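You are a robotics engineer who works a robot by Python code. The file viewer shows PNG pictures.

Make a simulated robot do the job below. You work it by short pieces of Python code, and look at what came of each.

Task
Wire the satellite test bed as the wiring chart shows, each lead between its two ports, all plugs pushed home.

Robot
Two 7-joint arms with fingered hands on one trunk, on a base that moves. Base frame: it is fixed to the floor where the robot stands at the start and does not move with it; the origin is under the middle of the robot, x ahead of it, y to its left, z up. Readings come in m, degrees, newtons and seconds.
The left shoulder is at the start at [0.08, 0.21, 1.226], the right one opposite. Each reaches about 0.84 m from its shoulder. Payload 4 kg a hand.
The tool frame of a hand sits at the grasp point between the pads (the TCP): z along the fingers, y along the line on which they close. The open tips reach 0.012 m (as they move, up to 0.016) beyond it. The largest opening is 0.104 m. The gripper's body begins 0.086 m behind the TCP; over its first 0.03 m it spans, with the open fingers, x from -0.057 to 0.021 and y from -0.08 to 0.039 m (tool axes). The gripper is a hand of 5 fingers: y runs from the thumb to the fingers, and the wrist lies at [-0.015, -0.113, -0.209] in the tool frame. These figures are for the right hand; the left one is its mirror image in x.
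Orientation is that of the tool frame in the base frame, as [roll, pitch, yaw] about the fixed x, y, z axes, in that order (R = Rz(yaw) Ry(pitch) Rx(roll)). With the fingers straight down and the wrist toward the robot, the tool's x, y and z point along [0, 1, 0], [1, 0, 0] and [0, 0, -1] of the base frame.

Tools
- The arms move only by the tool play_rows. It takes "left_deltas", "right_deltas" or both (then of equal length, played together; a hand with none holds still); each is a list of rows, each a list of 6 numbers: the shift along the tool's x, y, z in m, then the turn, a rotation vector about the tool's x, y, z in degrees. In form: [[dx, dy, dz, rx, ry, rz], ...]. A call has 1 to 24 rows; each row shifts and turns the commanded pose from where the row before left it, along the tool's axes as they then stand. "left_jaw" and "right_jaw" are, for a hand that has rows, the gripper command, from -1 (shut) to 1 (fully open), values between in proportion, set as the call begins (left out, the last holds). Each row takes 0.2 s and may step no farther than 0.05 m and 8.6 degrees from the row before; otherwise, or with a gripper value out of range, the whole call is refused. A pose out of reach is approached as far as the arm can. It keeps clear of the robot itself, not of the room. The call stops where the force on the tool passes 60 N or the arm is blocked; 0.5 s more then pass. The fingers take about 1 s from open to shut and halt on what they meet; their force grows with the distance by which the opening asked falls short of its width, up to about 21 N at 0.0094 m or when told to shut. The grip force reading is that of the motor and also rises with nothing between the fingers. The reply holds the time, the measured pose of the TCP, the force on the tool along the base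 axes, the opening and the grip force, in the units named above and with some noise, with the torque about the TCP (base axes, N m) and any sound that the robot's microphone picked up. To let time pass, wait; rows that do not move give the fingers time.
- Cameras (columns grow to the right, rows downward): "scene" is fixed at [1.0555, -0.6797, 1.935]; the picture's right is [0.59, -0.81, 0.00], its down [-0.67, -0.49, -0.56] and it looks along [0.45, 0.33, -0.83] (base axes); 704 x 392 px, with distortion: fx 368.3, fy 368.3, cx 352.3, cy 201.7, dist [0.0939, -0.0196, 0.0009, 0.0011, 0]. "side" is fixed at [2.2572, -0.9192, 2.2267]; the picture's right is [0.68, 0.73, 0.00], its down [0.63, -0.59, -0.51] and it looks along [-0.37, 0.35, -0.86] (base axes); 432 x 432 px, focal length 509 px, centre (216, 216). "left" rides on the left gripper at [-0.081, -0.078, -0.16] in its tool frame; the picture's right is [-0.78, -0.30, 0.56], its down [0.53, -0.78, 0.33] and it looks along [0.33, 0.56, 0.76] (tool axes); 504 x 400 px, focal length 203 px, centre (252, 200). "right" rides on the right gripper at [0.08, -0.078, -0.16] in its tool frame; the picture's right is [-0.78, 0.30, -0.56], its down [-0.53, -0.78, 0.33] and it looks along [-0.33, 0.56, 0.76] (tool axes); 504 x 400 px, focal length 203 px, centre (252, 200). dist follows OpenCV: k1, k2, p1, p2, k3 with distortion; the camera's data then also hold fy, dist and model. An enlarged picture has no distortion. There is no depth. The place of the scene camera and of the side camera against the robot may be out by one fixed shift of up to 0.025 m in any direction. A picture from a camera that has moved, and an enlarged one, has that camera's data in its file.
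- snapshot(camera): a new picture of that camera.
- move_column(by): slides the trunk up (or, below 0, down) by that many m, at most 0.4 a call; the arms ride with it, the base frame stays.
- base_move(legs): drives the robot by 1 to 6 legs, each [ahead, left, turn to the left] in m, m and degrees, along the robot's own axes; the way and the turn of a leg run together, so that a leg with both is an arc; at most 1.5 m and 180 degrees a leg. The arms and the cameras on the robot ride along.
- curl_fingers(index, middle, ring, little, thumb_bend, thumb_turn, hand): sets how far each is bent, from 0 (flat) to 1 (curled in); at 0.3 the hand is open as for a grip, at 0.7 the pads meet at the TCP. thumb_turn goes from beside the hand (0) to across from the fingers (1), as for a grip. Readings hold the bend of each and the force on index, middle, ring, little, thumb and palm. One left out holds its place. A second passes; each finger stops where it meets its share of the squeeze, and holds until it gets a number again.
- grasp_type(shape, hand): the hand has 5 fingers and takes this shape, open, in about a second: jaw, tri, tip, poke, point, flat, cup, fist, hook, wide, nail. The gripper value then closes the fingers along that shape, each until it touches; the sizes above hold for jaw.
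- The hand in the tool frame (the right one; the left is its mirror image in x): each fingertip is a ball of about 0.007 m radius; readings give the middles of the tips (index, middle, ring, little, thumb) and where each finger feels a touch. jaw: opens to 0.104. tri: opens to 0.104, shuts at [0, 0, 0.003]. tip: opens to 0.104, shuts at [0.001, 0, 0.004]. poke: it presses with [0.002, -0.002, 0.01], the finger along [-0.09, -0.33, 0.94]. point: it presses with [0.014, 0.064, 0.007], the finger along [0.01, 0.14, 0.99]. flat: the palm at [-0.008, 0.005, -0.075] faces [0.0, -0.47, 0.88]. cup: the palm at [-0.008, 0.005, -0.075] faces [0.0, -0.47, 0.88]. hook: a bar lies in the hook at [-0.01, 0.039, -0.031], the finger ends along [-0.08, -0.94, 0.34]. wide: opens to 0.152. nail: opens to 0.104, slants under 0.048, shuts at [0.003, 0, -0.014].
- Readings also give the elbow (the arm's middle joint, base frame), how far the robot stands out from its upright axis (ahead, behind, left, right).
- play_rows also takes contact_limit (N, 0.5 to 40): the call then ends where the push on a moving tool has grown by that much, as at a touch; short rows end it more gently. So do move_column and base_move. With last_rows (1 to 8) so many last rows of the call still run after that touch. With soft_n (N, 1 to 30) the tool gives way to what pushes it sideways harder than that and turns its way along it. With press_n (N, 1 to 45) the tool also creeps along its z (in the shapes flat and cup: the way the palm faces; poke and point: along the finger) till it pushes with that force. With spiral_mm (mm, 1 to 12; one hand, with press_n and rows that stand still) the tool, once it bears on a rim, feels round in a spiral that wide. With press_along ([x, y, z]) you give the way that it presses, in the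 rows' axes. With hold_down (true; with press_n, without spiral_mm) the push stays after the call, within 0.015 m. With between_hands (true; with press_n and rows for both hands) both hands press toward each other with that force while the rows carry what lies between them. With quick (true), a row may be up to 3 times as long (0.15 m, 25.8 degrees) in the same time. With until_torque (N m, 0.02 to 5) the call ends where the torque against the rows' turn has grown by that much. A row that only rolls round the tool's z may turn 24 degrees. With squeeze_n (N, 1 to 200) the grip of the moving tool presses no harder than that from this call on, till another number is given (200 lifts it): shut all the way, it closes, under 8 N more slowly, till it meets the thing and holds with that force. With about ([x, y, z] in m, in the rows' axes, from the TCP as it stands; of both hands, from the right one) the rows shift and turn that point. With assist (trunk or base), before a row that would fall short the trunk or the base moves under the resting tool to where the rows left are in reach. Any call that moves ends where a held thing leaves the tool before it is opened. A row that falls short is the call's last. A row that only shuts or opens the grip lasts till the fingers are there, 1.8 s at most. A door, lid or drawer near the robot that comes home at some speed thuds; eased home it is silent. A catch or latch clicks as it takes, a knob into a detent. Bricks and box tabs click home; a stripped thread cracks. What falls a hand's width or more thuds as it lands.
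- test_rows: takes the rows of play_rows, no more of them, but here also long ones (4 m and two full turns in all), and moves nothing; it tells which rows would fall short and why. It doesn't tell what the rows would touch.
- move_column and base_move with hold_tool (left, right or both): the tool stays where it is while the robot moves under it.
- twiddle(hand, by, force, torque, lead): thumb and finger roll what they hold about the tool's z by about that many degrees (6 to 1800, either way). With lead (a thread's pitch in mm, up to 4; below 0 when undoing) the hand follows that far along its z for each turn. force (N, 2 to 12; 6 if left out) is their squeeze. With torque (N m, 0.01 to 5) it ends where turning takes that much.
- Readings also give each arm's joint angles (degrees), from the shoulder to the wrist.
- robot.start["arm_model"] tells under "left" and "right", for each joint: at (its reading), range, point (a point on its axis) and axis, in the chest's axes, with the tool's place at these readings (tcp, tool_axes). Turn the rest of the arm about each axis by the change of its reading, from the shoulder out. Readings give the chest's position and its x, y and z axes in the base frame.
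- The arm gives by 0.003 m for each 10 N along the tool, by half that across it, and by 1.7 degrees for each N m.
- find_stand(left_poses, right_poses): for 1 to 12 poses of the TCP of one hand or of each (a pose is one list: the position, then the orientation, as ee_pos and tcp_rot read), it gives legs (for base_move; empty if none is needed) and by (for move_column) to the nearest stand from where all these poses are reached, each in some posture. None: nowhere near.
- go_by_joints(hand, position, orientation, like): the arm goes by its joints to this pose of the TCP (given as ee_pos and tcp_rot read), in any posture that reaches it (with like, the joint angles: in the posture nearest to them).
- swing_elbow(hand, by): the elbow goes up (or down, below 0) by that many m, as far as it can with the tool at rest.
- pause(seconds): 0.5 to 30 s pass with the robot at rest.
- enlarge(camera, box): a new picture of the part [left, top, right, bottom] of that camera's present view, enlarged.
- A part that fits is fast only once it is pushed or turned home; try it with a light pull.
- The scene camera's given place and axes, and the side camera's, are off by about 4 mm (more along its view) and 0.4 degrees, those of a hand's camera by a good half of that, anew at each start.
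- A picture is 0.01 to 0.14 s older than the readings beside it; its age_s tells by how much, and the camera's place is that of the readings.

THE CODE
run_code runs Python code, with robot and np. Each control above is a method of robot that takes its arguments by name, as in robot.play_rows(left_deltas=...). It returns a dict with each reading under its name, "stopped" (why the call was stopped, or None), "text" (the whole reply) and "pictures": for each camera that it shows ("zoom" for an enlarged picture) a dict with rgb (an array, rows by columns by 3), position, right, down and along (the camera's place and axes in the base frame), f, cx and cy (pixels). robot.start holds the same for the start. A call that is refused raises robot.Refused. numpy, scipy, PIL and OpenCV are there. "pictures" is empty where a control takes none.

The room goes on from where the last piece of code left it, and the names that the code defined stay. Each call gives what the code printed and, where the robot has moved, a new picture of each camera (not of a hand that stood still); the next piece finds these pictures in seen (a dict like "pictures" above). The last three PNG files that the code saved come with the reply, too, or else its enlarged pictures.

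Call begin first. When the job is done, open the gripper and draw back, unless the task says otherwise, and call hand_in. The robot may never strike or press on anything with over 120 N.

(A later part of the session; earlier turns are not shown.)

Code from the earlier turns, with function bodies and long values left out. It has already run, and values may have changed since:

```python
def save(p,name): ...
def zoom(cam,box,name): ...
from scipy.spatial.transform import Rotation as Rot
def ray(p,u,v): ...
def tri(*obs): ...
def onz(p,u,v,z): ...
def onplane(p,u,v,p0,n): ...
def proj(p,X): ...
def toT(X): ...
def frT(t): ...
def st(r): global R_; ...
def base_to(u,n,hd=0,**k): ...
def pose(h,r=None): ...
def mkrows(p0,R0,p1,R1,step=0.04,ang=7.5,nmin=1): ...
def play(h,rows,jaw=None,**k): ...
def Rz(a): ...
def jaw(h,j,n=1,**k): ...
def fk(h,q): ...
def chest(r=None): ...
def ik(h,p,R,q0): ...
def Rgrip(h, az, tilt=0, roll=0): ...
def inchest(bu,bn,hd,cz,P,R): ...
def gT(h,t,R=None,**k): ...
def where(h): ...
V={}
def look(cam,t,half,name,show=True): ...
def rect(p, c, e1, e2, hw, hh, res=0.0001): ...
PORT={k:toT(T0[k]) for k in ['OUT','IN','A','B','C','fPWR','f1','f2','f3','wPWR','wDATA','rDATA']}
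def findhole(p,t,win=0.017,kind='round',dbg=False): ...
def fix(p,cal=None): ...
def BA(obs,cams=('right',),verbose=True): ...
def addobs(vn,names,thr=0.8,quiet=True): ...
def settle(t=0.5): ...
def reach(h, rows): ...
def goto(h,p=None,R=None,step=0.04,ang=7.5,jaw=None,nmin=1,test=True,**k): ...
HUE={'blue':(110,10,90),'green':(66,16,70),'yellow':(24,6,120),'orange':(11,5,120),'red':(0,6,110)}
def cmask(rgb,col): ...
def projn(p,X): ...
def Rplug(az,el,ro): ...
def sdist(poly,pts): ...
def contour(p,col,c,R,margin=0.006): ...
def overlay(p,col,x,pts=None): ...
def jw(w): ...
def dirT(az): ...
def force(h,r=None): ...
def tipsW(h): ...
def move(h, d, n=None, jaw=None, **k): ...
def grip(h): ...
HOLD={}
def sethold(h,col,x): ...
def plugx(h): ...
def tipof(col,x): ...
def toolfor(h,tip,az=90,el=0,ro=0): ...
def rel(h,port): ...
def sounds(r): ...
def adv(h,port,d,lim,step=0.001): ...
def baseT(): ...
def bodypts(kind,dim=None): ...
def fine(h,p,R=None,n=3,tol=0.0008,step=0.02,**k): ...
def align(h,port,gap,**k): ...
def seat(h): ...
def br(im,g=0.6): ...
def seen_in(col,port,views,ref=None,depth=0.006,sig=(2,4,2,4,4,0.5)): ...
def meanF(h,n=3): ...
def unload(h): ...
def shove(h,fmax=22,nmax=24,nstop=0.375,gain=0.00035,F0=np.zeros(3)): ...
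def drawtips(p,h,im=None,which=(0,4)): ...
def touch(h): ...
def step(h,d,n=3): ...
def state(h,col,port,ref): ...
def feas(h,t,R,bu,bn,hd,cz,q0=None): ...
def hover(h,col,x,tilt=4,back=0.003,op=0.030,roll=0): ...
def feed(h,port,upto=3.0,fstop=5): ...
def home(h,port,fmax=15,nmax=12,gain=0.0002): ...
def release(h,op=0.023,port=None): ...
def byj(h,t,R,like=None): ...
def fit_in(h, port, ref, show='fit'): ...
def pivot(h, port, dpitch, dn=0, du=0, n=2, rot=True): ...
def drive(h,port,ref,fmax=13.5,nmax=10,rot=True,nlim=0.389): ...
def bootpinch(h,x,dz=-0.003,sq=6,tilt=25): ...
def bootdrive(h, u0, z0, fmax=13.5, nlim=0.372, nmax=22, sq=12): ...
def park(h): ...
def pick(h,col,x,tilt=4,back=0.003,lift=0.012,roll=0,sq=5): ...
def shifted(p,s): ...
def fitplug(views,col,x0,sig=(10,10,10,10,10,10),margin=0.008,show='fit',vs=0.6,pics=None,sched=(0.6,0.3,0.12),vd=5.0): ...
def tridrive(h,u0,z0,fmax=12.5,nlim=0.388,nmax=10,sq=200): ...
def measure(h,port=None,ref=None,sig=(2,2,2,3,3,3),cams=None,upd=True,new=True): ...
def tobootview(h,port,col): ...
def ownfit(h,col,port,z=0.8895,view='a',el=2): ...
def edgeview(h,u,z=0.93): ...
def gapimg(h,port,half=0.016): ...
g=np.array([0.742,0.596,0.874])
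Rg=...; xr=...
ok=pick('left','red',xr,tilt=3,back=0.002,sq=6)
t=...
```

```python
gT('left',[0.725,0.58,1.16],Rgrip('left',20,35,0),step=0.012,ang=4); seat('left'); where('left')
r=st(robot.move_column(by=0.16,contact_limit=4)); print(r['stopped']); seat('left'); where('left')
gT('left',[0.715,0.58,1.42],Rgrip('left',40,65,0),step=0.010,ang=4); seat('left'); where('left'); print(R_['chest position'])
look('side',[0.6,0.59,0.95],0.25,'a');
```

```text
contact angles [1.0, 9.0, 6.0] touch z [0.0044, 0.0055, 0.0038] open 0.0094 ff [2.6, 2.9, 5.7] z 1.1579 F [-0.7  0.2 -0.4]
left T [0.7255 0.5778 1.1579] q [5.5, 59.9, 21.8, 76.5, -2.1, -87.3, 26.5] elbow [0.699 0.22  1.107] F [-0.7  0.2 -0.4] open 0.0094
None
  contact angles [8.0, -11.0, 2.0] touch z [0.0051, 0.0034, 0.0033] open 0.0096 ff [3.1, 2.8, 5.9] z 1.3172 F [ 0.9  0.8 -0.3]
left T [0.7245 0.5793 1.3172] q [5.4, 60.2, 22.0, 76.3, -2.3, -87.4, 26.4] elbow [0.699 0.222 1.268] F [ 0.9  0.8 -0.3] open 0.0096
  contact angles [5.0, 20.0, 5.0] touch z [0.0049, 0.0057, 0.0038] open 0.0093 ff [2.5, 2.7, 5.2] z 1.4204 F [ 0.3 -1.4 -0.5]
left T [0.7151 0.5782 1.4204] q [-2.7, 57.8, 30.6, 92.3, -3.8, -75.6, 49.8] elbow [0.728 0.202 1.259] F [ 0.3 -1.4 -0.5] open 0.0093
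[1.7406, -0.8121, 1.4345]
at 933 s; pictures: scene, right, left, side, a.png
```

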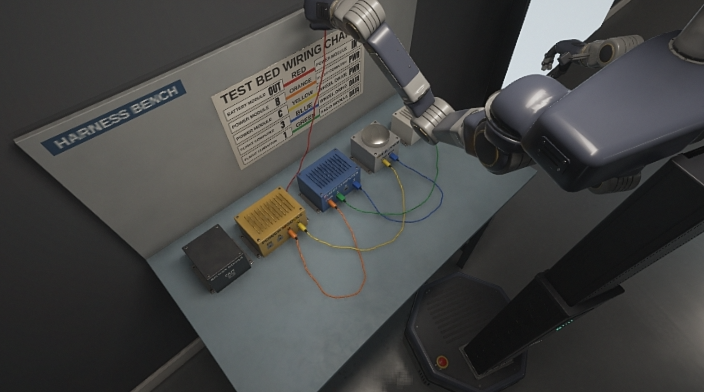

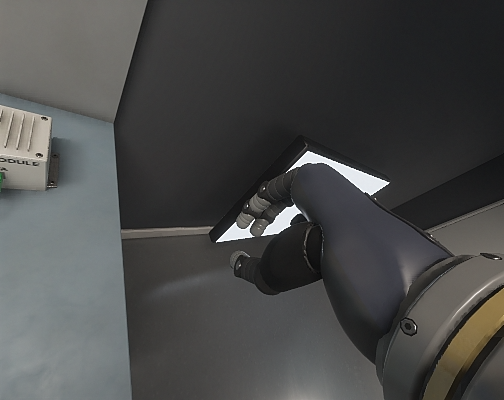

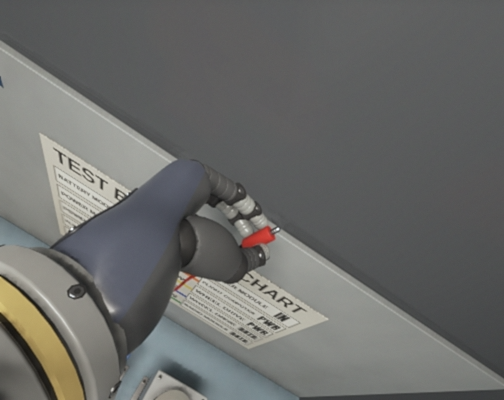

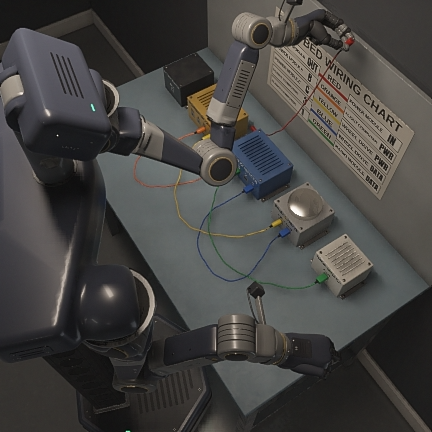

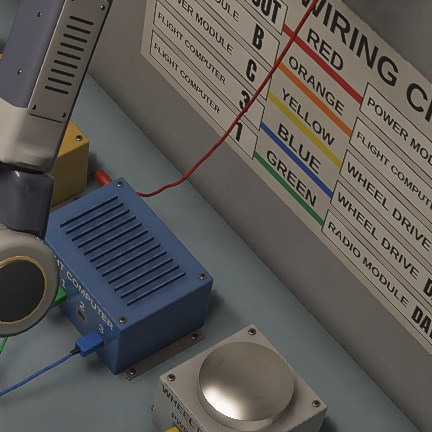

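```python
gT('left',[0.57,0.58,1.49],Rgrip('left',50,70,0),step=0.010,ang=4); seat('left'); where('left')
gT('left',[0.545,0.58,1.56],Rgrip('left',50,70,0),step=0.006,ang=4); 
gT('left',[0.545,0.575,1.69],Rgrip('left',50,72,0),step=0.010,ang=4); seat('left'); where('left')
settle(2)
look('side',[0.55,0.58,1.0],0.2,'a'); look('scene',[0.55,0.58,1.0],0.25,'b');
```

```text
contact angles [9.0, -4.0, 16.0] touch z [0.0051, 0.0035, 0.0041] open 0.0111 ff [3.3, 2.5, 5.9] z 1.491 F [0.5 0.8 0.1]
left T [0.5709 0.583  1.491 ] q [11.8, 69.4, 33.6, 88.2, -3.2, -80.9, 46.3] elbow [0.68  0.247 1.317] F [0.5 0.8 0.1] open 0.0111
  contact angles [15.0, -5.0, 4.0] touch z [0.0057, 0.0035, 0.0036] open 0.011 ff [3.1, 2.6, 5.6] z 1.6906 F [ 0.6  0.2 -1. ]
left T [0.544  0.5759 1.6906] q [21.8, 101.6, 28.0, 62.6, -8.5, -86.8, 53.0] elbow [0.629 0.276 1.479] F [ 0.6  0.2 -1. ] open 0.011
at 946 s; pictures: scene, left, side, a.png, b.png
```

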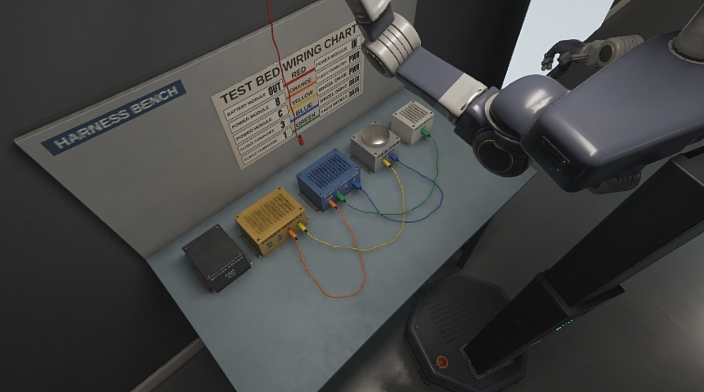

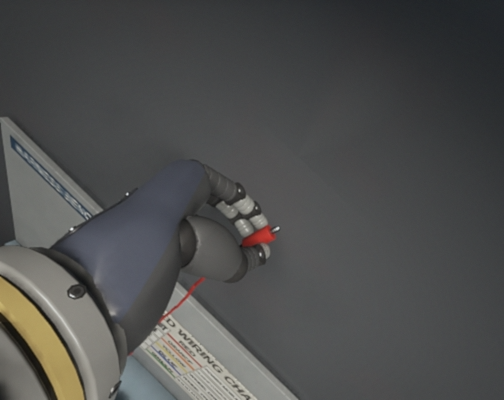

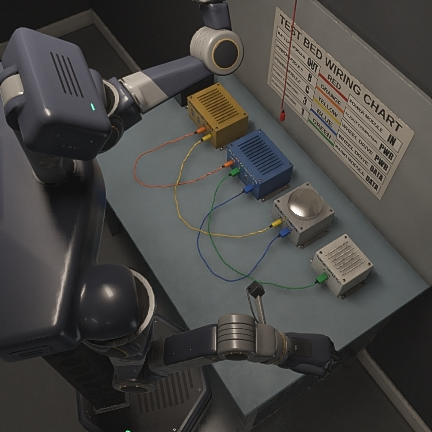

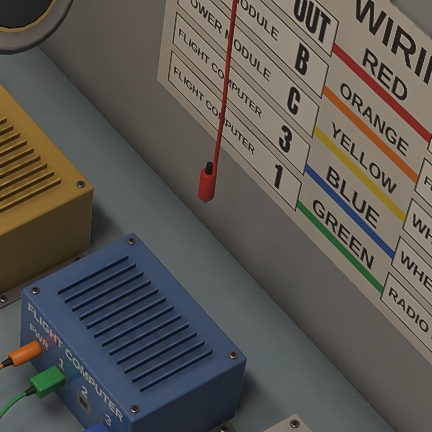

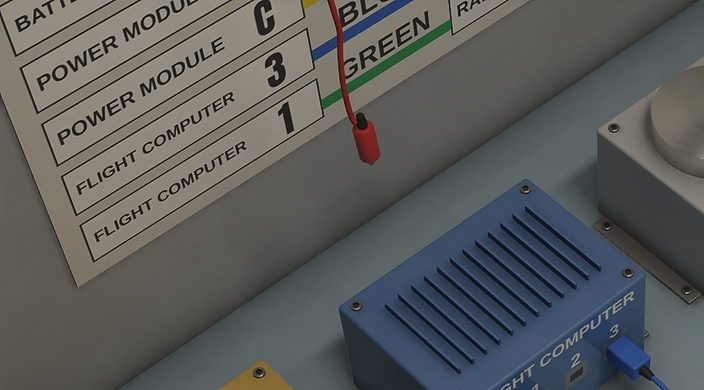

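```python
SH=np.array([0.004,0.002,-0.016])
x,res=tri((V['a'],207,185),(V['b'],367,143)); print(toT(x)+SH,res)
def slow(h,t,R=None,v=0.012,n0=4):
    # straight move with eased ends
    p0,R0=pose(h); p1=frT(t); R=R0 if R is None else R
    ok,txt=reach(h,mkrows(p0,R0,p1,R,9,900,20))
    if not ok: raise Exception(txt)
    L=np.linalg.norm(p1-p0); rv=Rot.from_matrix(R0.T@R).as_rotvec(); n=int(max(L/v,np.degrees(np.linalg.norm(rv))/4))+n0
    w=np.minimum(1,np.minimum(np.arange(1,n+1),np.arange(n,0,-1))/n0); w=w/w.sum(); rows=[]; Rc=R0.copy()
    for a in w:
        rows.append([float(q) for q in list(Rc.T@(p1-p0)*a)+list(np.degrees(rv*a))]); Rc=Rc@Rot.from_rotvec(rv*a).as_matrix()
    return play(h,rows)
if toT(x)[2]+SH[2]>0.99:
    slow('left',[0.42,0.33,1.69],Rgrip('left',30,72,0),v=0.015); seat('left'); where('left')
```

```text
[0.5605 0.5582 1.048 ] [0.0016 0.0016]
  contact angles [20.0, 8.0, 18.0] touch z [0.006, 0.0048, 0.0047] open 0.0086 ff [2.7, 2.5, 5.3] z 1.6912 F [-0.5 -0.4 -1.3]
left T [0.4208 0.3279 1.6912] q [85.5, 96.0, 0.8, 69.1, 82.9, -103.8, 63.6] elbow [0.358 0.105 1.447] F [-0.5 -0.4 -1.3] open 0.0086
at 955 s; pictures: scene, left, side
```

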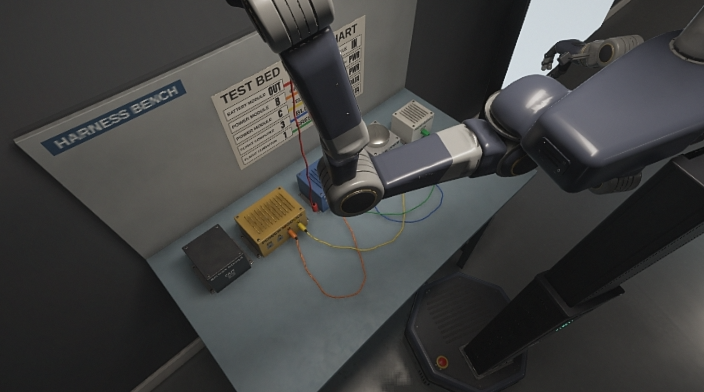

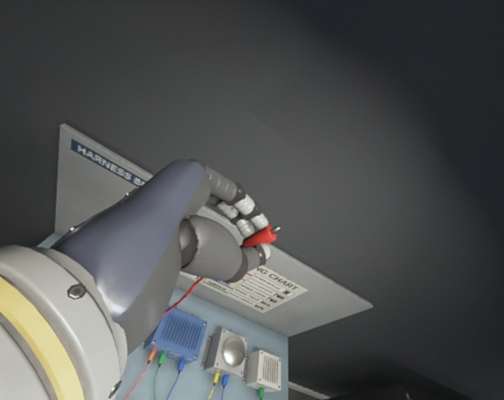

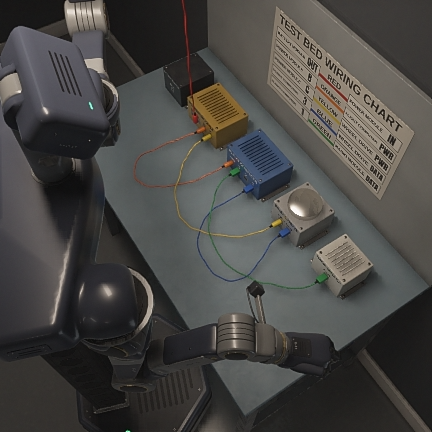

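```python
look('left',toT(pose('left')[0]),0.04,'a')
print(R_['left_fingertips'],R_['left_touch'])
x=measure('left',cams=['left'],sig=(3,3,1.0,8,8,0.5),upd=False); p,R=pose('left'); print(R.T@(frT(x[:3])-p)*1000)
```

```text
[[-0.0073, 0.0113, 0.0043], [0.0074, 0.0117, 0.0041], [0.0249, -0.0039, -0.0663], [0.0368, -0.0053, -0.0715], [0.0014, -0.0128, 0.003]] [[-0.008, 0.0066, 0.006], [0.0081, 0.0068, 0.0048], None, None, [-0.0002, -0.0077, 0.0047]]
fit red [0.4245 0.326  1.692 ] [29.4 69.7 -0.7] sd [0.98 1.32 0.92 5.92 3.72 0.5 ] inl [0.24] vs [ 0.1 -0.2  4.1]
[-1.4613 -3.454   1.8983]
at 958 s; pictures: a.png, fit.png
```

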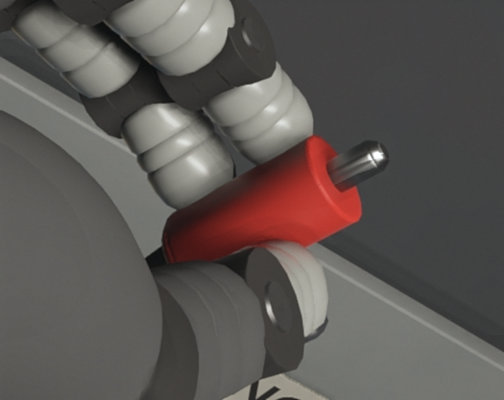

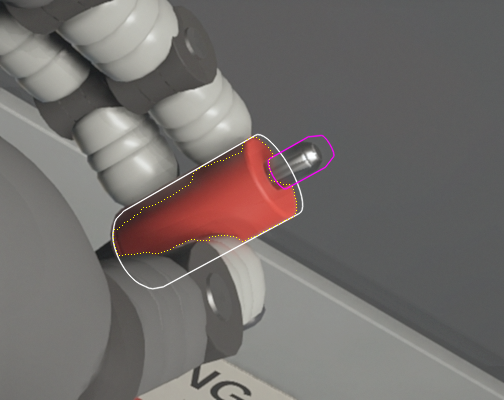

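```python
r=base_to(0.53,-0.255,-19.6,contact_limit=6); seat('left'); where('left')
r=st(robot.move_column(by=-0.10,contact_limit=6)); seat('left'); where('left'); where('right')
```

```text
base [ 0.5261 -0.2517] -19.82 None
  contact angles [12.0, 19.0, 4.0] touch z [0.0054, 0.0053, 0.0035] open 0.0089 ff [3.2, 2.6, 5.8] z 1.691 F [-0.5  0.7 -0.1]
left T [0.144  0.2439 1.691 ] q [85.5, 96.0, 0.8, 69.2, 82.9, -103.8, 63.7] elbow [0.08  0.019 1.445] F [-0.5  0.7 -0.1] open 0.0089
  contact angles [11.0, 12.0, 7.0] touch z [0.0053, 0.0039, 0.0037] open 0.0106 ff [2.8, 2.6, 5.3] z 1.5909 F [ 0.2 -0.8  0.4]
left T [0.1435 0.2442 1.5909] q [85.5, 95.6, 0.8, 69.5, 82.9, -103.8, 63.7] elbow [0.082 0.023 1.347] F [ 0.2 -0.8  0.4] open 0.0106
right T [0.9386 0.0569 1.0857] q [22.9, 1.4, -8.4, 131.7, 0.4, -80.6, 0.2] elbow [ 0.742 -0.261  1.04 ] F [-0.4 -0.6  0.3] open 0.0211
at 973 s; pictures: scene, right, left, side
```

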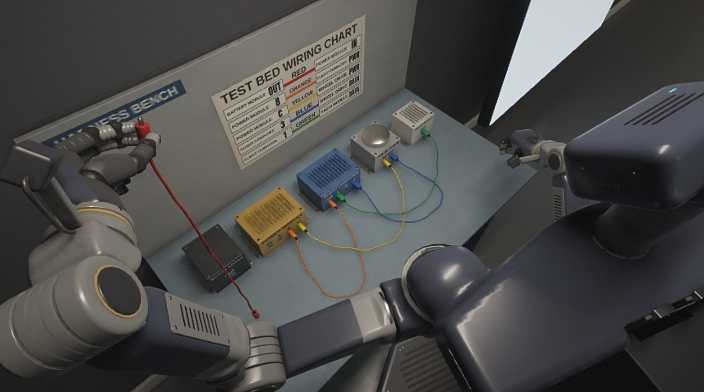

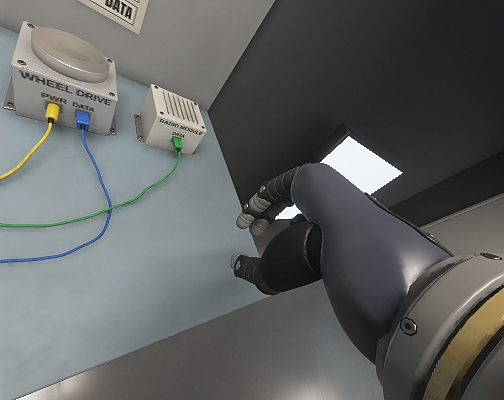

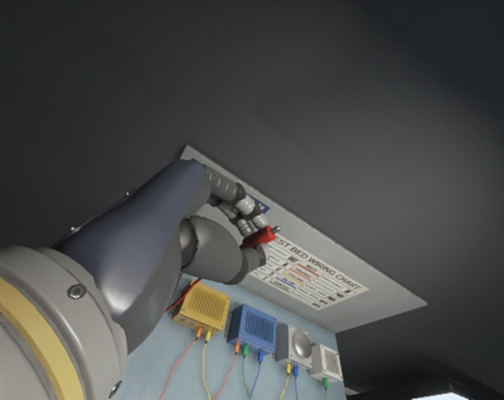

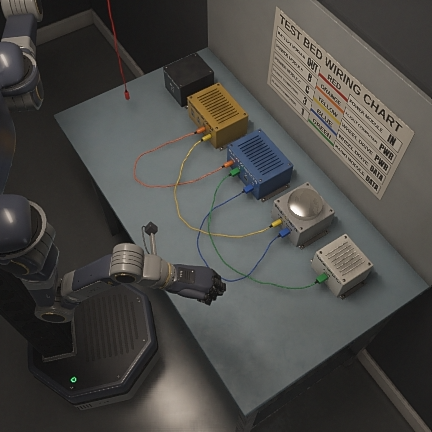

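```python
for t,R,v in [([0.11,0.27,1.52],Rgrip('left',35,68,0),0.010),([0.15,0.22,1.43],Rgrip('left',45,60,0),0.010),([0.22,0.16,1.25],Rgrip('left',60,45,0),0.014),([0.26,0.15,1.05],Rgrip('left',65,20,0),0.016),([0.27,0.22,0.93],Rgrip('left',70,6,0),0.014)]:
    try: slow('left',t,R,v=v)
    except Exception as ex: print(str(ex)[:300]); break
    seat('left'); where('left')
    if R_['stopped']: break
```

```text
contact angles [1.0, 12.0, 9.0] touch z [0.0044, 0.004, 0.0043] open 0.0106 ff [3.2, 2.0, 5.4] z 1.5178 F [-0.3  0.3 -0.6]
left T [0.1106 0.2692 1.5178] q [85.9, 85.2, -2.1, 75.7, 77.0, -101.5, 57.4] elbow [0.082 0.016 1.291] F [-0.3  0.3 -0.6] open 0.0106
  contact angles [7.0, 8.0, 7.0] touch z [0.005, 0.0036, 0.0038] open 0.0106 ff [3.1, 2.0, 5.2] z 1.4311 F [ 1.2  0.1 -0.3]
left T [0.1493 0.2219 1.4311] q [91.3, 72.1, -4.7, 104.0, 73.5, -108.1, 68.2] elbow [ 0.088 -0.012  1.224] F [ 1.2  0.1 -0.3] open 0.0106
left hand would fall short: row 20 (row 20: the arm would meet the robot's body; short by 0.005 m and 1.0 degrees; the last pose is in reach with the trunk moved by -0.05 m; with assist the robot looks for a place from which the rows are in reach)
left fingertips at the last pose, as now bent (base
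at 979 s; pictures: scene, left, side
```

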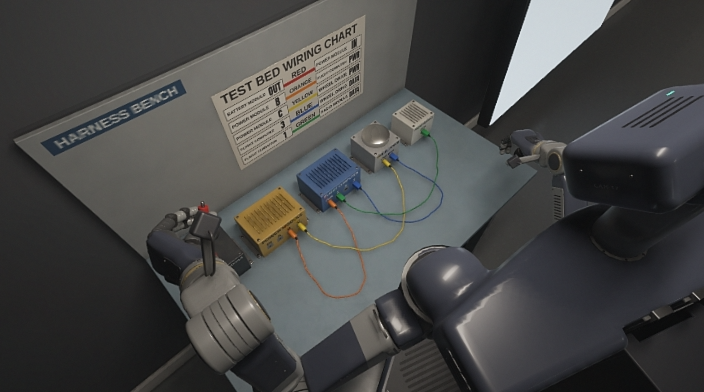

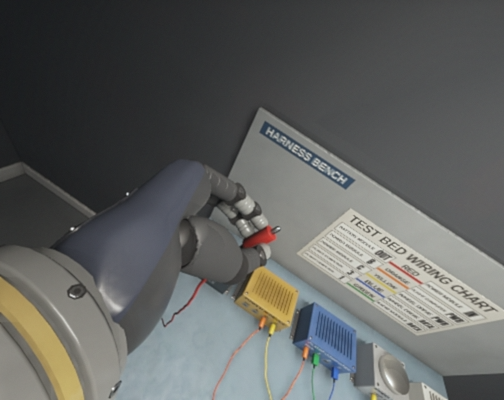

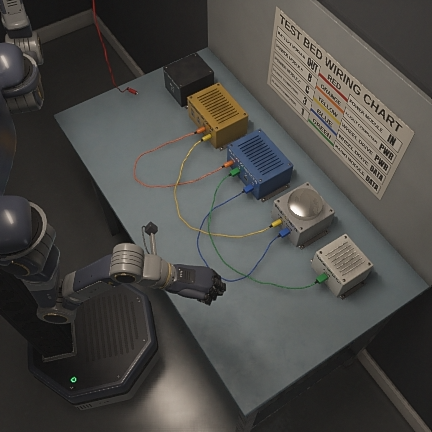

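```python
for opts in [[([0.19,0.21,1.27],Rgrip('left',60,50,0)),([0.18,0.24,1.27],Rgrip('left',55,50,0))],[([0.23,0.17,1.08],Rgrip('left',60,30,0)),([0.22,0.22,1.08],Rgrip('left',60,30,0))],[([0.26,0.2,0.94],Rgrip('left',70,8,0))]]:
    done=False
    for t,R in opts:
        try: slow('left',t,R,v=0.014); done=True; break
        except Exception as ex: print(str(ex)[:200])
    seat('left'); where('left')
    if R_['stopped'] or not done: break
```

```text
contact angles [10.0, 7.0, 12.0] touch z [0.0045, 0.0036, 0.004] open 0.01 ff [3.3, 2.3, 5.7] z 1.2714 F [-0.6 -0.1 -0.2]
left T [0.1898 0.2091 1.2714] q [94.7, 42.7, -20.9, 134.9, 47.8, -107.7, 69.9] elbow [ 0.17  -0.061  1.102] F [-0.6 -0.1 -0.2] open 0.01
  contact angles [16.0, 3.0, 6.0] touch z [0.0052, 0.0047, 0.0041] open 0.0099 ff [3.3, 2.4, 5.9] z 1.0778 F [-0.5 -0.1 -0.5]
left T [0.2318 0.1692 1.0778] q [88.9, -13.0, -29.6, 140.7, 4.9, -84.5, 29.7] elbow [ 0.429 -0.144  1.05 ] F [-0.5 -0.1 -0.5] open 0.0099
  contact angles [13.0, 4.0, 17.0] touch z [0.0047, 0.0048, 0.0051] open 0.0085 ff [2.9, 2.4, 5.6] z 0.9424 F [0.1 0.  0.3]
left T [0.2592 0.1986 0.9424] q [76.7, -12.2, -48.0, 114.6, -36.2, -79.6, 58.8] elbow [ 0.409 -0.158  1.046] F [0.1 0.  0.3] open 0.0085
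at 992 s; pictures: scene, left, side
```

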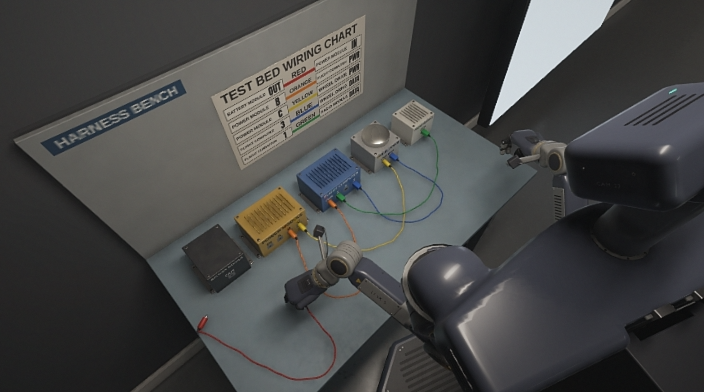

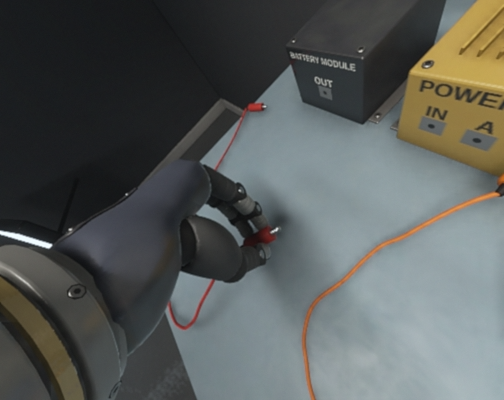

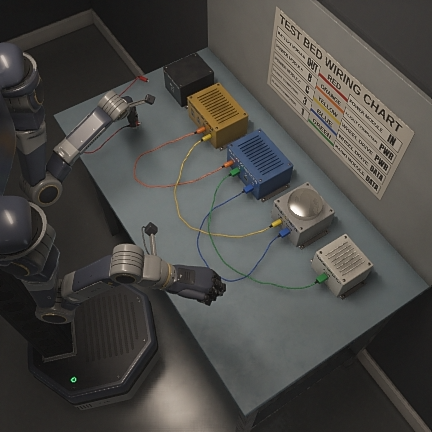

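```python
print(where('left'),where('right'),seat('left'),grip('left'))
s=robot.snapshot(camera='scene'); s2=robot.snapshot(camera='left')
from PIL import Image
Image.fromarray(s['pictures']['scene']['rgb']).resize((1408,784)).save('sc.png')
Image.fromarray(s2['pictures']['left']['rgb']).resize((1008,800)).save('lf.png')
```

```text
left T [0.2592 0.1986 0.9424] q [76.7, -12.2, -48.0, 114.6, -36.2, -79.6, 58.8] elbow [ 0.409 -0.158  1.046] F [0.1 0.  0.3] open 0.0085
right T [0.9385 0.0573 1.0843] q [22.8, 1.6, -8.5, 131.9, 0.2, -81.0, 0.4] elbow [ 0.744 -0.258  1.036] F [ 0.7  0.2 -0.6] open 0.0211
  contact angles [13.0, 4.0, 17.0] touch z [0.0047, 0.0048, 0.0051] open 0.0085 ff [2.9, 2.4, 5.6] z 0.9424 F [0.1 0.  0.3]
left open 0.0085 gf 5.8 [2.9, 2.4, 0.1, 0.0, 5.6, 0.0] [[-0.0093, 0.0115, 0.0036], [0.0084, 0.0129, 0.0044], [0.0007, -0.0138, 0.0034]]
None None [13.0, 4.0, 17.0] None
at 992 s; pictures: sc.png, lf.png
```

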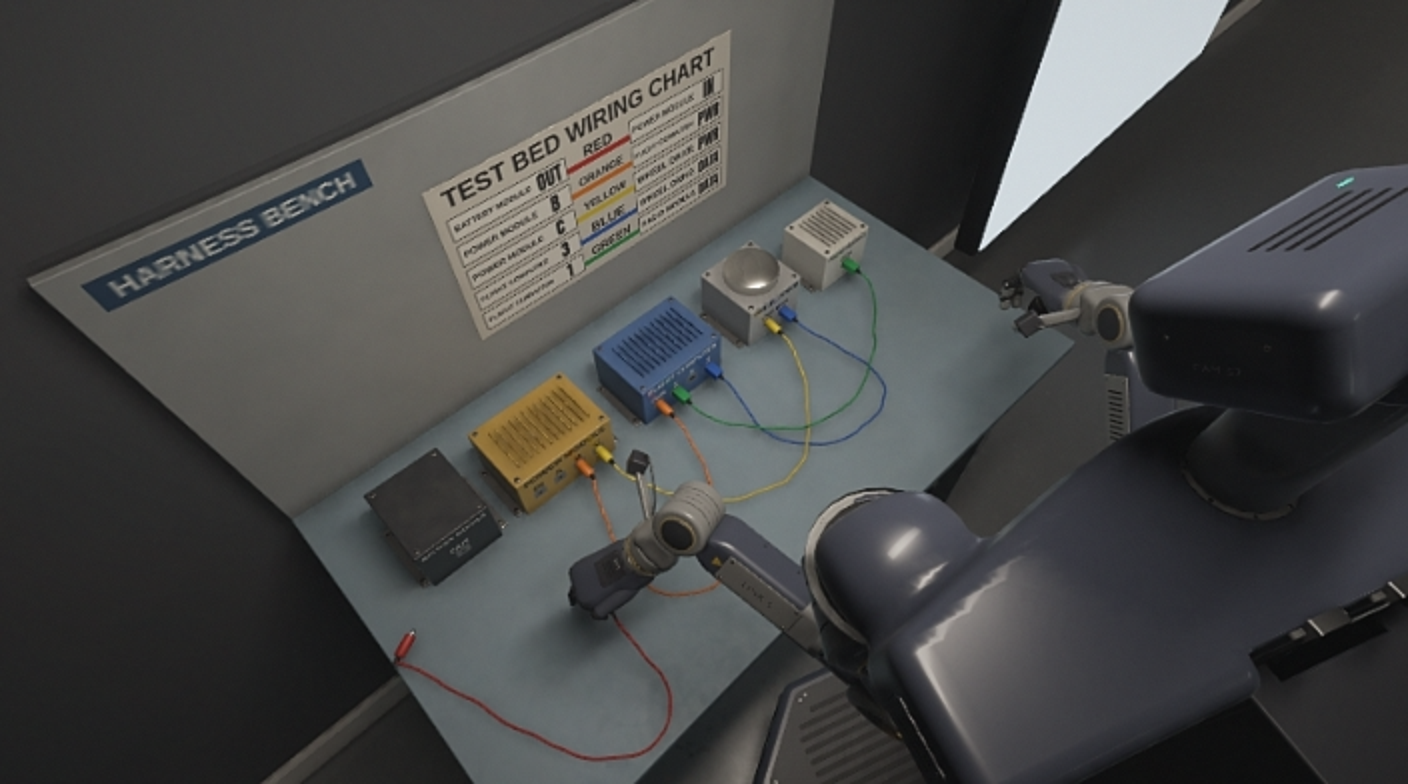

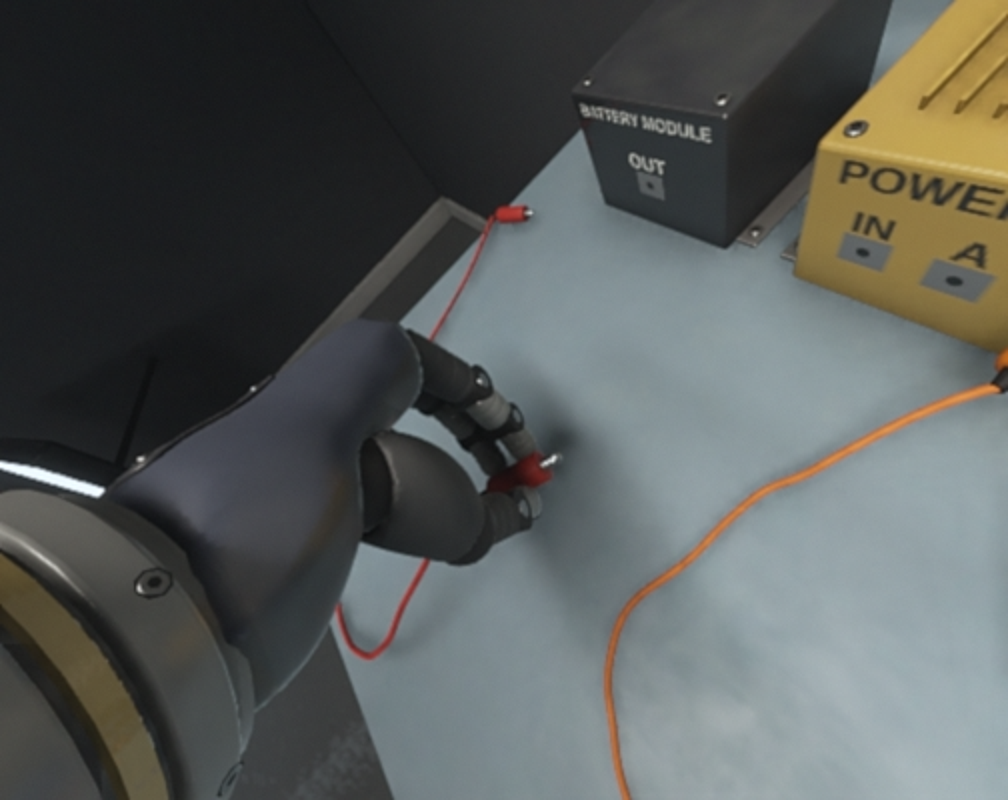

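```python
print(HOLD['left'], plugx('left'))
```

```text
('red', array([-0.0023, -0.001 ,  0.004 ]), array([[-0.9988,  0.0009, -0.0488],
       [ 0.0009,  1.    ,  0.    ],
       [ 0.0488, -0.    , -0.9988]])) [ 0.2612  0.201   0.9388 69.5213  5.2998 -0.2036]
at 992 s; pictures: none, as the robot has not moved
```

```python
h='left'
R=Rgrip(h,90,3,0)
slow(h,[0.265,0.27,0.885],R,v=0.012); where(h); seat(h)
r=goto(h,frT([0.265,0.27,0.856]),R,step=0.002,contact_limit=2.5); where(h); seat(h); print(r['stopped'], plugx(h))
jaw(h,jw(0.028),3); grip(h)
x=plugx(h)
move(h,[0,0,0.03],3)
look(h,[x[0],x[1],0.858],0.05,'g1',show=False)
x=fitplug(['g1'],'red',np.r_[x[:2],0.858,90,0,0],sig=(10,10,0.3,15,0.5,0.3),margin=0.008,sched=(1.5,0.6,0.3,0.12),show='f0'); xr2=x
```

```text
left T [0.2642 0.2714 0.883 ] q [56.8, 20.5, -54.3, 82.0, -20.3, -101.2, 103.0] elbow [ 0.288 -0.036  1.051] F [0.3 0.2 0.2] open 0.0085
  contact angles [15.0, 3.0, 15.0] touch z [0.005, 0.0047, 0.005] open 0.0085 ff [2.8, 2.6, 5.6] z 0.883 F [0.3 0.2 0.2]
STOP: stopped in row 13 (left hand): the force on the tool changed by as much as was asked; the commanded pose now lies on the row's line, as far along as the tool got
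  off by 0.0077 0.1
left T [0.2649 0.2719 0.8634] q [57.6, 20.0, -56.3, 79.1, -20.0, -98.3, 105.4] elbow [ 0.288 -0.04   1.051] F [-0.5 -0.7  0.6] open 0.0105
  contact angles [10.0, -10.0, 14.0] touch z [0.0046, 0.0034, 0.0039] open 0.0105 ff [2.9, 3.0, 6.0] z 0.8634 F [-0.5 -0.7  0.6]
stopped in row 13 (left hand): the force on the tool changed by as much as was asked; the commanded pose now lies on the row's line, as far along as the tool got [ 0.2659  0.2745  0.8595 90.1358  0.2001  0.0997]
left open 0.0282 gf 0.1 [0.0, 0.0, 0.0, 0.0, 0.0, 0.0] [[-0.0089, 0.0213, 0.0042], [0.0083, 0.0207, 0.0036], [-0.0001, -0.0223, 0.0037]]
fit red [0.2696 0.2713 0.858 ] [91.5 -0.  -0. ] sd [0.64 0.65 0.3  0.66 0.5  0.3 ] inl [0.29] vs [0.  0.  3.2]
at 1001 s; pictures: scene, left, side, f0.png
```

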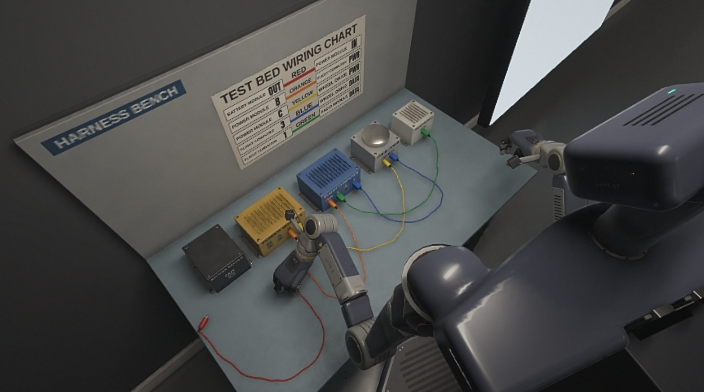

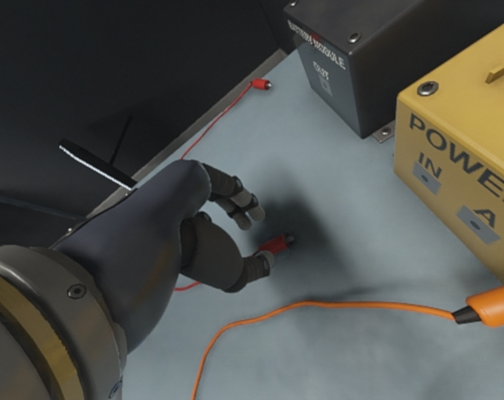

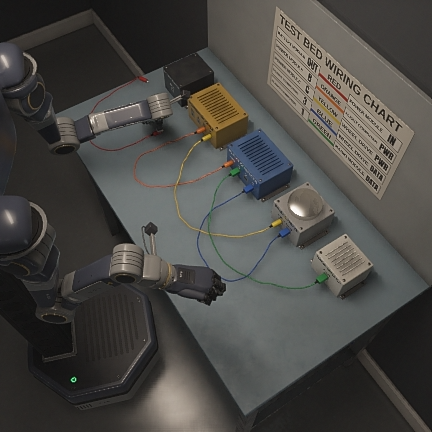

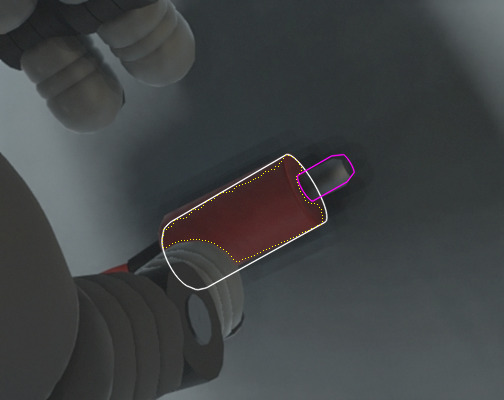

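```python
cz=1.335
for (bu,bn,hd) in [(0.526,-0.252,-19.8),(0.55,-0.23,0),(0.5,-0.23,0),(0.55,-0.24,10),(0.45,-0.23,0)]:
    print((bu,bn,hd))
    for t in ([0.2696,0.27,0.856],[0.289,0.388,0.896]):
        print('  L',feas('left',t,Rgrip('left',90,4,0),bu,bn,hd,cz))
    print('  Lboot',feas('left',[0.289,0.368,0.894],Rgrip('left',90,25,0),bu,bn,hd,cz))
    print('  Robs',feas('right',[0.504,0.31,0.955],Rgrip('right',198,0,36),bu,bn,hd,cz))
print(robot.start['arm_model']['left'] if False else [j['range'] for j in robot.start['arm_model']['left']['joints']] if 'joints' in robot.start['arm_model']['left'] else robot.start['arm_model']['left'].keys())
```

```text
(0.526, -0.252, -19.8)
  L (array([ 56.,  20., -56.,  78., -20., -97., 107.]), np.float64(0.0))
  L (array([ 34.,  43., -45.,  52.,  -7., -95., 111.]), np.float64(0.0))
  Lboot (array([ 49.,  26., -55.,  73., -22., -85., 123.]), np.float64(0.0))
  Robs (array([-34.,  23., -16.,  65., -29., -18.,  37.]), np.float64(0.0))
(0.55, -0.23, 0)
  L (array([ 27.,  30., -56.,  67., -11., -96., 113.]), np.float64(0.0))
  L (array([  5.,  53., -44.,  33.,  -2., -88., 113.]), np.float64(0.0))
  Lboot (array([ 20.,  36., -54.,  61., -15., -84., 128.]), np.float64(0.0))
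  Robs (array([ -9.,   8., -28.,  84., -42., -25.,  49.]), np.float64(0.0))
(0.5, -0.23, 0)
  L (array([  18.,   32.,  -55.,   64.,   -9., -100.,  119.]), np.float64(0.0))
  L (array([ -2.,  55., -42.,  28.,  -1., -89., 117.]), np.float64(0.0))
  Lboot (array([ 12.,  38., -53.,  58., -14., -87., 133.]), np.float64(0.0))
  Robs (array([  0.,   2., -27.,  88., -24., -19.,  26.]), np.float64(0.0))
(0.55, -0.24, 10)
  L (array([  7.,  39., -52.,  52.,  -5., -93., 116.]), np.float64(0.0))
  L (array([-16.,  66., -31.,   4.,  -8., -74., 112.]), np.float64(0.75))
  Lboot (array([  1.,  45., -51.,  45., -10., -78., 131.]), np.float64(0.0))
  Robs (array([  3.,   1., -27.,  89., -41., -24.,  44.]), np.float64(0.0))
(0.45, -0.23, 0)
  L (array([   8.,   34.,  -52.,   60.,   -6., -102.,  125.]), np.float64(0.0))
  L (array([-11.,  59., -40.,  20.,  -0., -89., 120.]), np.float64(0.0))
  Lboot (array([  3.,  40., -52.,  53., -12., -90., 138.]), np.float64(0.0))
  Robs (array([  8.,  -1., -23.,  92.,   8., -18.,  -9.]), np.float64(0.0))
dict_keys(['at', 'range', 'point', 'axis', 'slides', 'tcp', 'tool_axes'])
at 1001 s; pictures: none, as the robot has not moved
```

```python
pu=PORT['IN'][0]
gT('right',[pu+0.38,0.20,1.02],Rgrip('right',175,0,25)); where('right')
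gT('right',[pu+0.225,0.305,0.96],Rgrip('right',198,0,36)); where('right')
xr2=hover('left','red',xr2,tilt=4,op=0.028)
look('right',xr2[:3],0.06,'o1')
```

```text
right T [0.6674 0.1983 1.0213] q [-4.3, 3.0, -35.2, 109.1, -25.3, -55.2, 28.7] elbow [ 0.759 -0.252  1.036] F [0.4 0.6 0.2] open 0.0211
right T [0.5145 0.3049 0.9599] q [-17.0, 23.1, -39.6, 69.9, -30.0, -21.7, 47.0] elbow [ 0.766 -0.146  1.057] F [0.2 0.1 0.1] open 0.0211
left T [0.2681 0.2681 0.8884] q [56.5, 19.6, -54.3, 83.9, -21.1, -102.7, 104.3] elbow [ 0.288 -0.044  1.05 ] F [ 0.3  0.1 -0.4] open 0.0282
fit red [0.2688 0.2717 0.858 ] [90.2 -0.  -0. ] sd [0.64 0.65 0.3  0.62 0.5  0.3 ] inl [0.35] vs [0.  0.  2.5]
at 1008 s; pictures: scene, right, left, side, f0.png, o1.png
```

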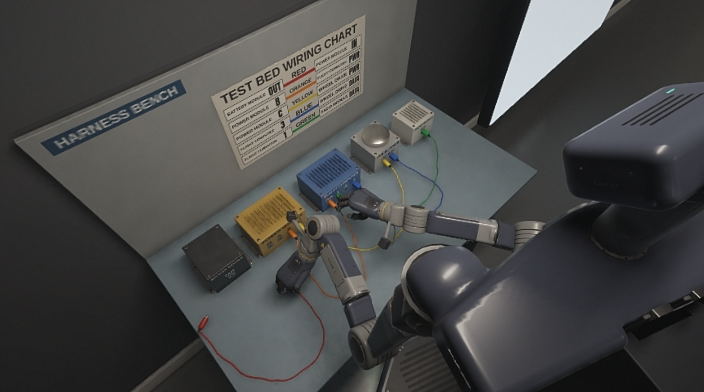

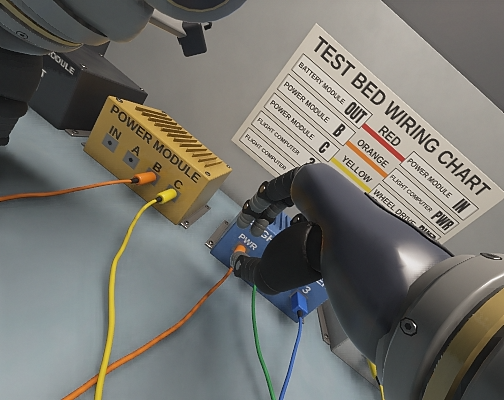

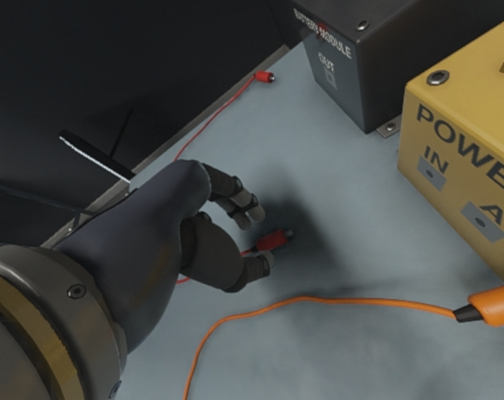

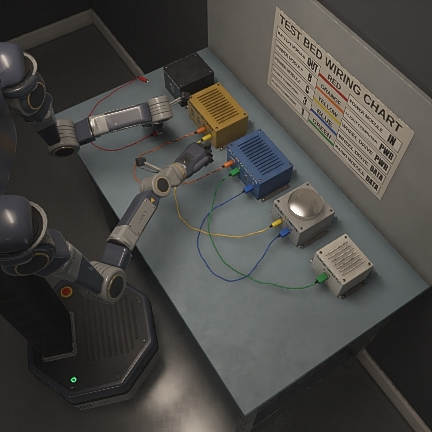

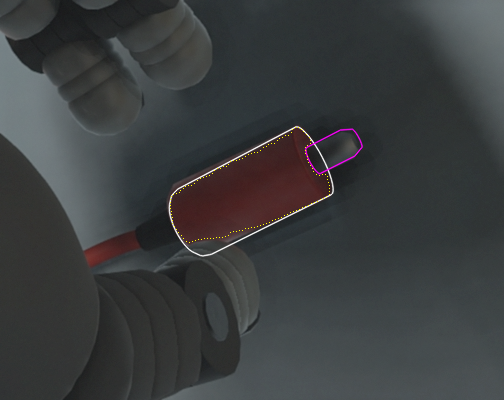

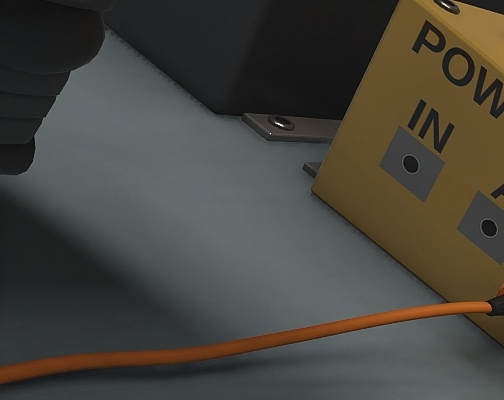

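```python
import cv2
im=V['g1']['rgb']; hsv=cv2.cvtColor(im,cv2.COLOR_RGB2HSV)
for y in range(140,235,4): print(y,im[y,250],hsv[y,250])
```

```text
140 [18 21 23] [102  55  23]
144 [18 21 22] [98 46 22]
148 [42 34 36] [173  49  42]
152 [39 24 23] [  2 105  39]
156 [39 20 19] [  2 131  39]
160 [40 20 20] [  0 128  40]
164 [42 19 19] [  0 140  42]
168 [40 16 16] [  0 153  40]
172 [40 17 18] [179 147  40]
176 [40 17 17] [  0 147  40]
180 [43 17 17] [  0 154  43]
184 [44 16 16] [  0 162  44]
188 [45 17 17] [  0 159  45]
192 [48 19 18] [  1 159  48]
196 [48 19 19] [  0 154  48]
200 [51 21 21] [  0 150  51]
204 [52 21 21] [  0 152  52]
208 [53 22 23] [179 149  53]
212 [53 23 24] [179 144  53]
216 [55 26 26] [  0 134  55]
220 [54 26 26] [  0 132  54]
224 [56 27 26] [  1 137  56]
228 [55 32 32] [  0 107  55]
232 [32 26 27] [175  48  32]
at 1008 s; pictures: none, as the robot has not moved
```

```python
HUE['red']=(0,8,55)
xr2=fitplug(['g1'],'red',np.r_[xr2[:2],0.858,90,0,0],sig=(10,10,0.3,15,0.5,0.3),margin=0.008,sched=(1.5,0.6,0.3,0.12),show='f0')
```

```text
fit red [0.2684 0.272  0.858 ] [88.3  0.1  0. ] sd [0.64 0.66 0.3  0.39 0.5  0.3 ] inl [0.64] vs [0.1 0.  7.9]
at 1008 s; pictures: f0.png
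```

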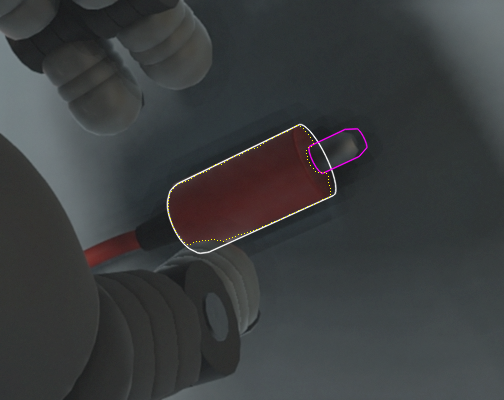

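```python
HUE['red']=(0,8,72)
xr2=fitplug(['g1'],'red',np.r_[xr2[:2],0.858,90,0,0],sig=(10,10,0.3,15,0.5,0.3),margin=0.008,sched=(1.5,0.6,0.3,0.12),show=None)
ok=pick('left','red',xr2,tilt=4,back=0.0035,sq=5); print(ok)
if ok:
    jaw('left',-1,1,squeeze_n=8)
    move('left',[0.005,0.02,0.02],3)
    align('left','IN',0.035); seat('left')
    measure('left','IN','A',sig=(1.5,1.5,1.5,4,4,0.5))
```

```text
fit red [0.2685 0.2718 0.858 ] [88.6  0.   0. ] sd [0.64 0.65 0.3  0.37 0.49 0.3 ] inl [0.66] vs [0.  0.  5.1]
STOP: stopped in row 13 (left hand): the force on the tool changed by as much as was asked; the commanded pose now lies on the row's line, as far along as the tool got
  off by 0.0092 0.2
left T [0.2683 0.268  0.8632] q [58.6, 17.5, -56.1, 81.2, -22.3, -96.7, 103.8] elbow [ 0.29  -0.053  1.047] F [ 0.2 -0.5  1.1] open 0.0279
[0.0, 1.5, 0.0, 0.0, 0.0, 0.0]
  contact angles [3.0, 26.0, 18.0] touch z [0.0049, 0.0049, 0.0053] open 0.0088 ff [2.7, 2.9, 5.7] z 0.8633 F [-0.5  0.9  1.7]
in hand [-3.184  -0.0329  5.5357] [ 179.8   -4.  -179.9]
  contact angles [7.0, 23.0, 22.0] touch z [0.0054, 0.0051, 0.0055] open 0.0087 ff [2.6, 2.6, 5.1] z 0.8738 F [-0.3 -1.1  0. ]
True
aligned [ -0.2 -35.1   0.4] [90.  -0.3 -0.2]
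  contact angles [-13.0, 13.0, 6.0] touch z [0.0049, 0.0053, 0.0041] open 0.0079 ff [4.0, 3.7, 7.5] z 0.8943 F [-0.3  1.1  0.3]
hole A seen by right 0.97 [-3.  -0.  -0.6]
hole IN seen by right 0.97 [-3.2  0.  -0.6]
fit red [0.2903 0.3441 0.8865] [90.1 -0.5 -0.2] sd [0.5  0.5  0.44 1.21 1.1  0.5 ] inl [0.3, 0.47] vs [ 0.3  0.4  5.5  0.  -0.1 12.4]
in hand [-1.6427 -1.9162  7.9583] [ 179.7   -4.2 -179.9]
tip - port (mm) [  1.6 -36.5  -2.2]
at 1023 s; pictures: scene, left, side, fit.png
```

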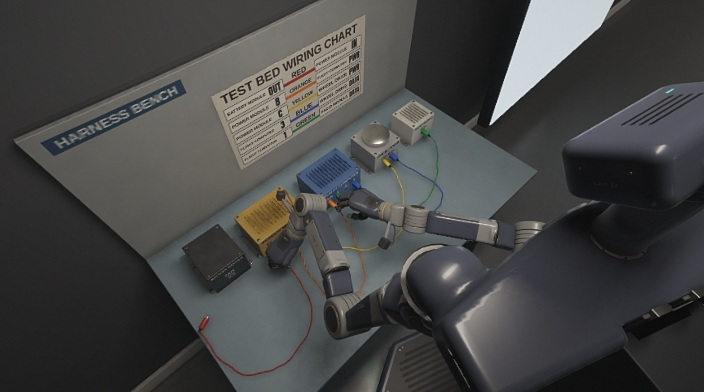

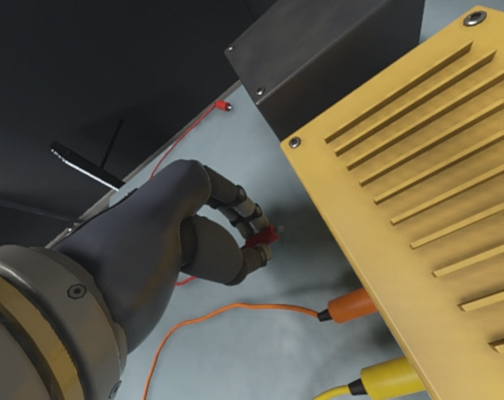

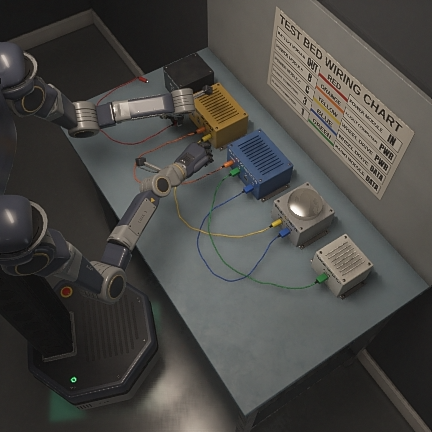

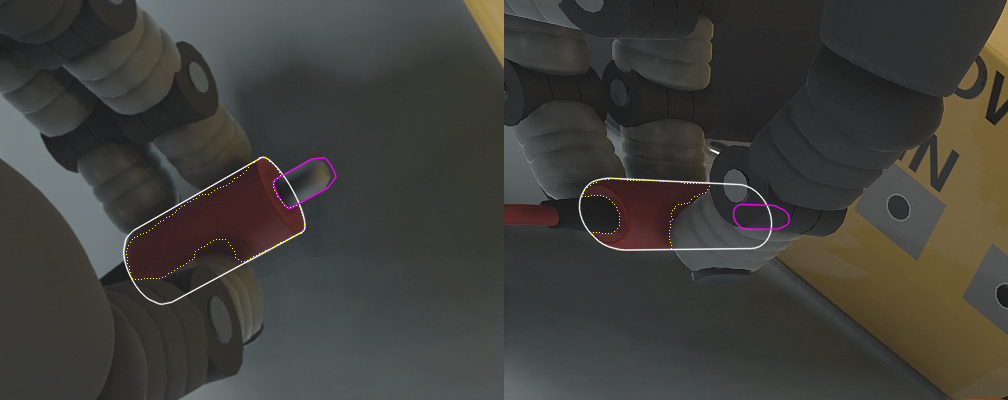

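```python
align('left','IN',0.022); seat('left'); grip('left')
x=measure('left','IN','A',sig=(1.5,1.5,1.5,4,4,0.5))
```

```text
aligned [ -0.8 -22.5  -0.3] [89.6 -0.  -0.3]
  contact angles [19.0, 7.0, 18.0] touch z [0.0058, 0.0049, 0.0051] open 0.007 ff [3.9, 3.8, 7.7] z 0.8959 F [ 1.2  0.3 -0.2]
left open 0.007 gf 7.6 [3.9, 3.8, 0.0, 0.0, 7.7, 0.0] [[-0.0091, 0.0097, 0.0042], [0.0097, 0.0099, 0.0042], [0.0005, -0.0152, 0.0035]]
hole A seen by right 0.95 [-3.1 -0.  -0.6]
hole IN seen by right 0.45 [-3.6 -0.  -0.7]
fit red [0.2893 0.359  0.8886] [90.1  1.  -0.3] sd [0.48 0.52 0.43 1.26 1.12 0.5 ] inl [0.31, 0.54] vs [-0.1  0.2  3.9 -0.1 -0.  13.3]
in hand [-2.6091 -3.6218  7.5494] [ 179.2   -3.2 -179.8]
tip - port (mm) [  0.6 -21.6   0.6]
at 1024 s; pictures: scene, left, side, fit.png
```

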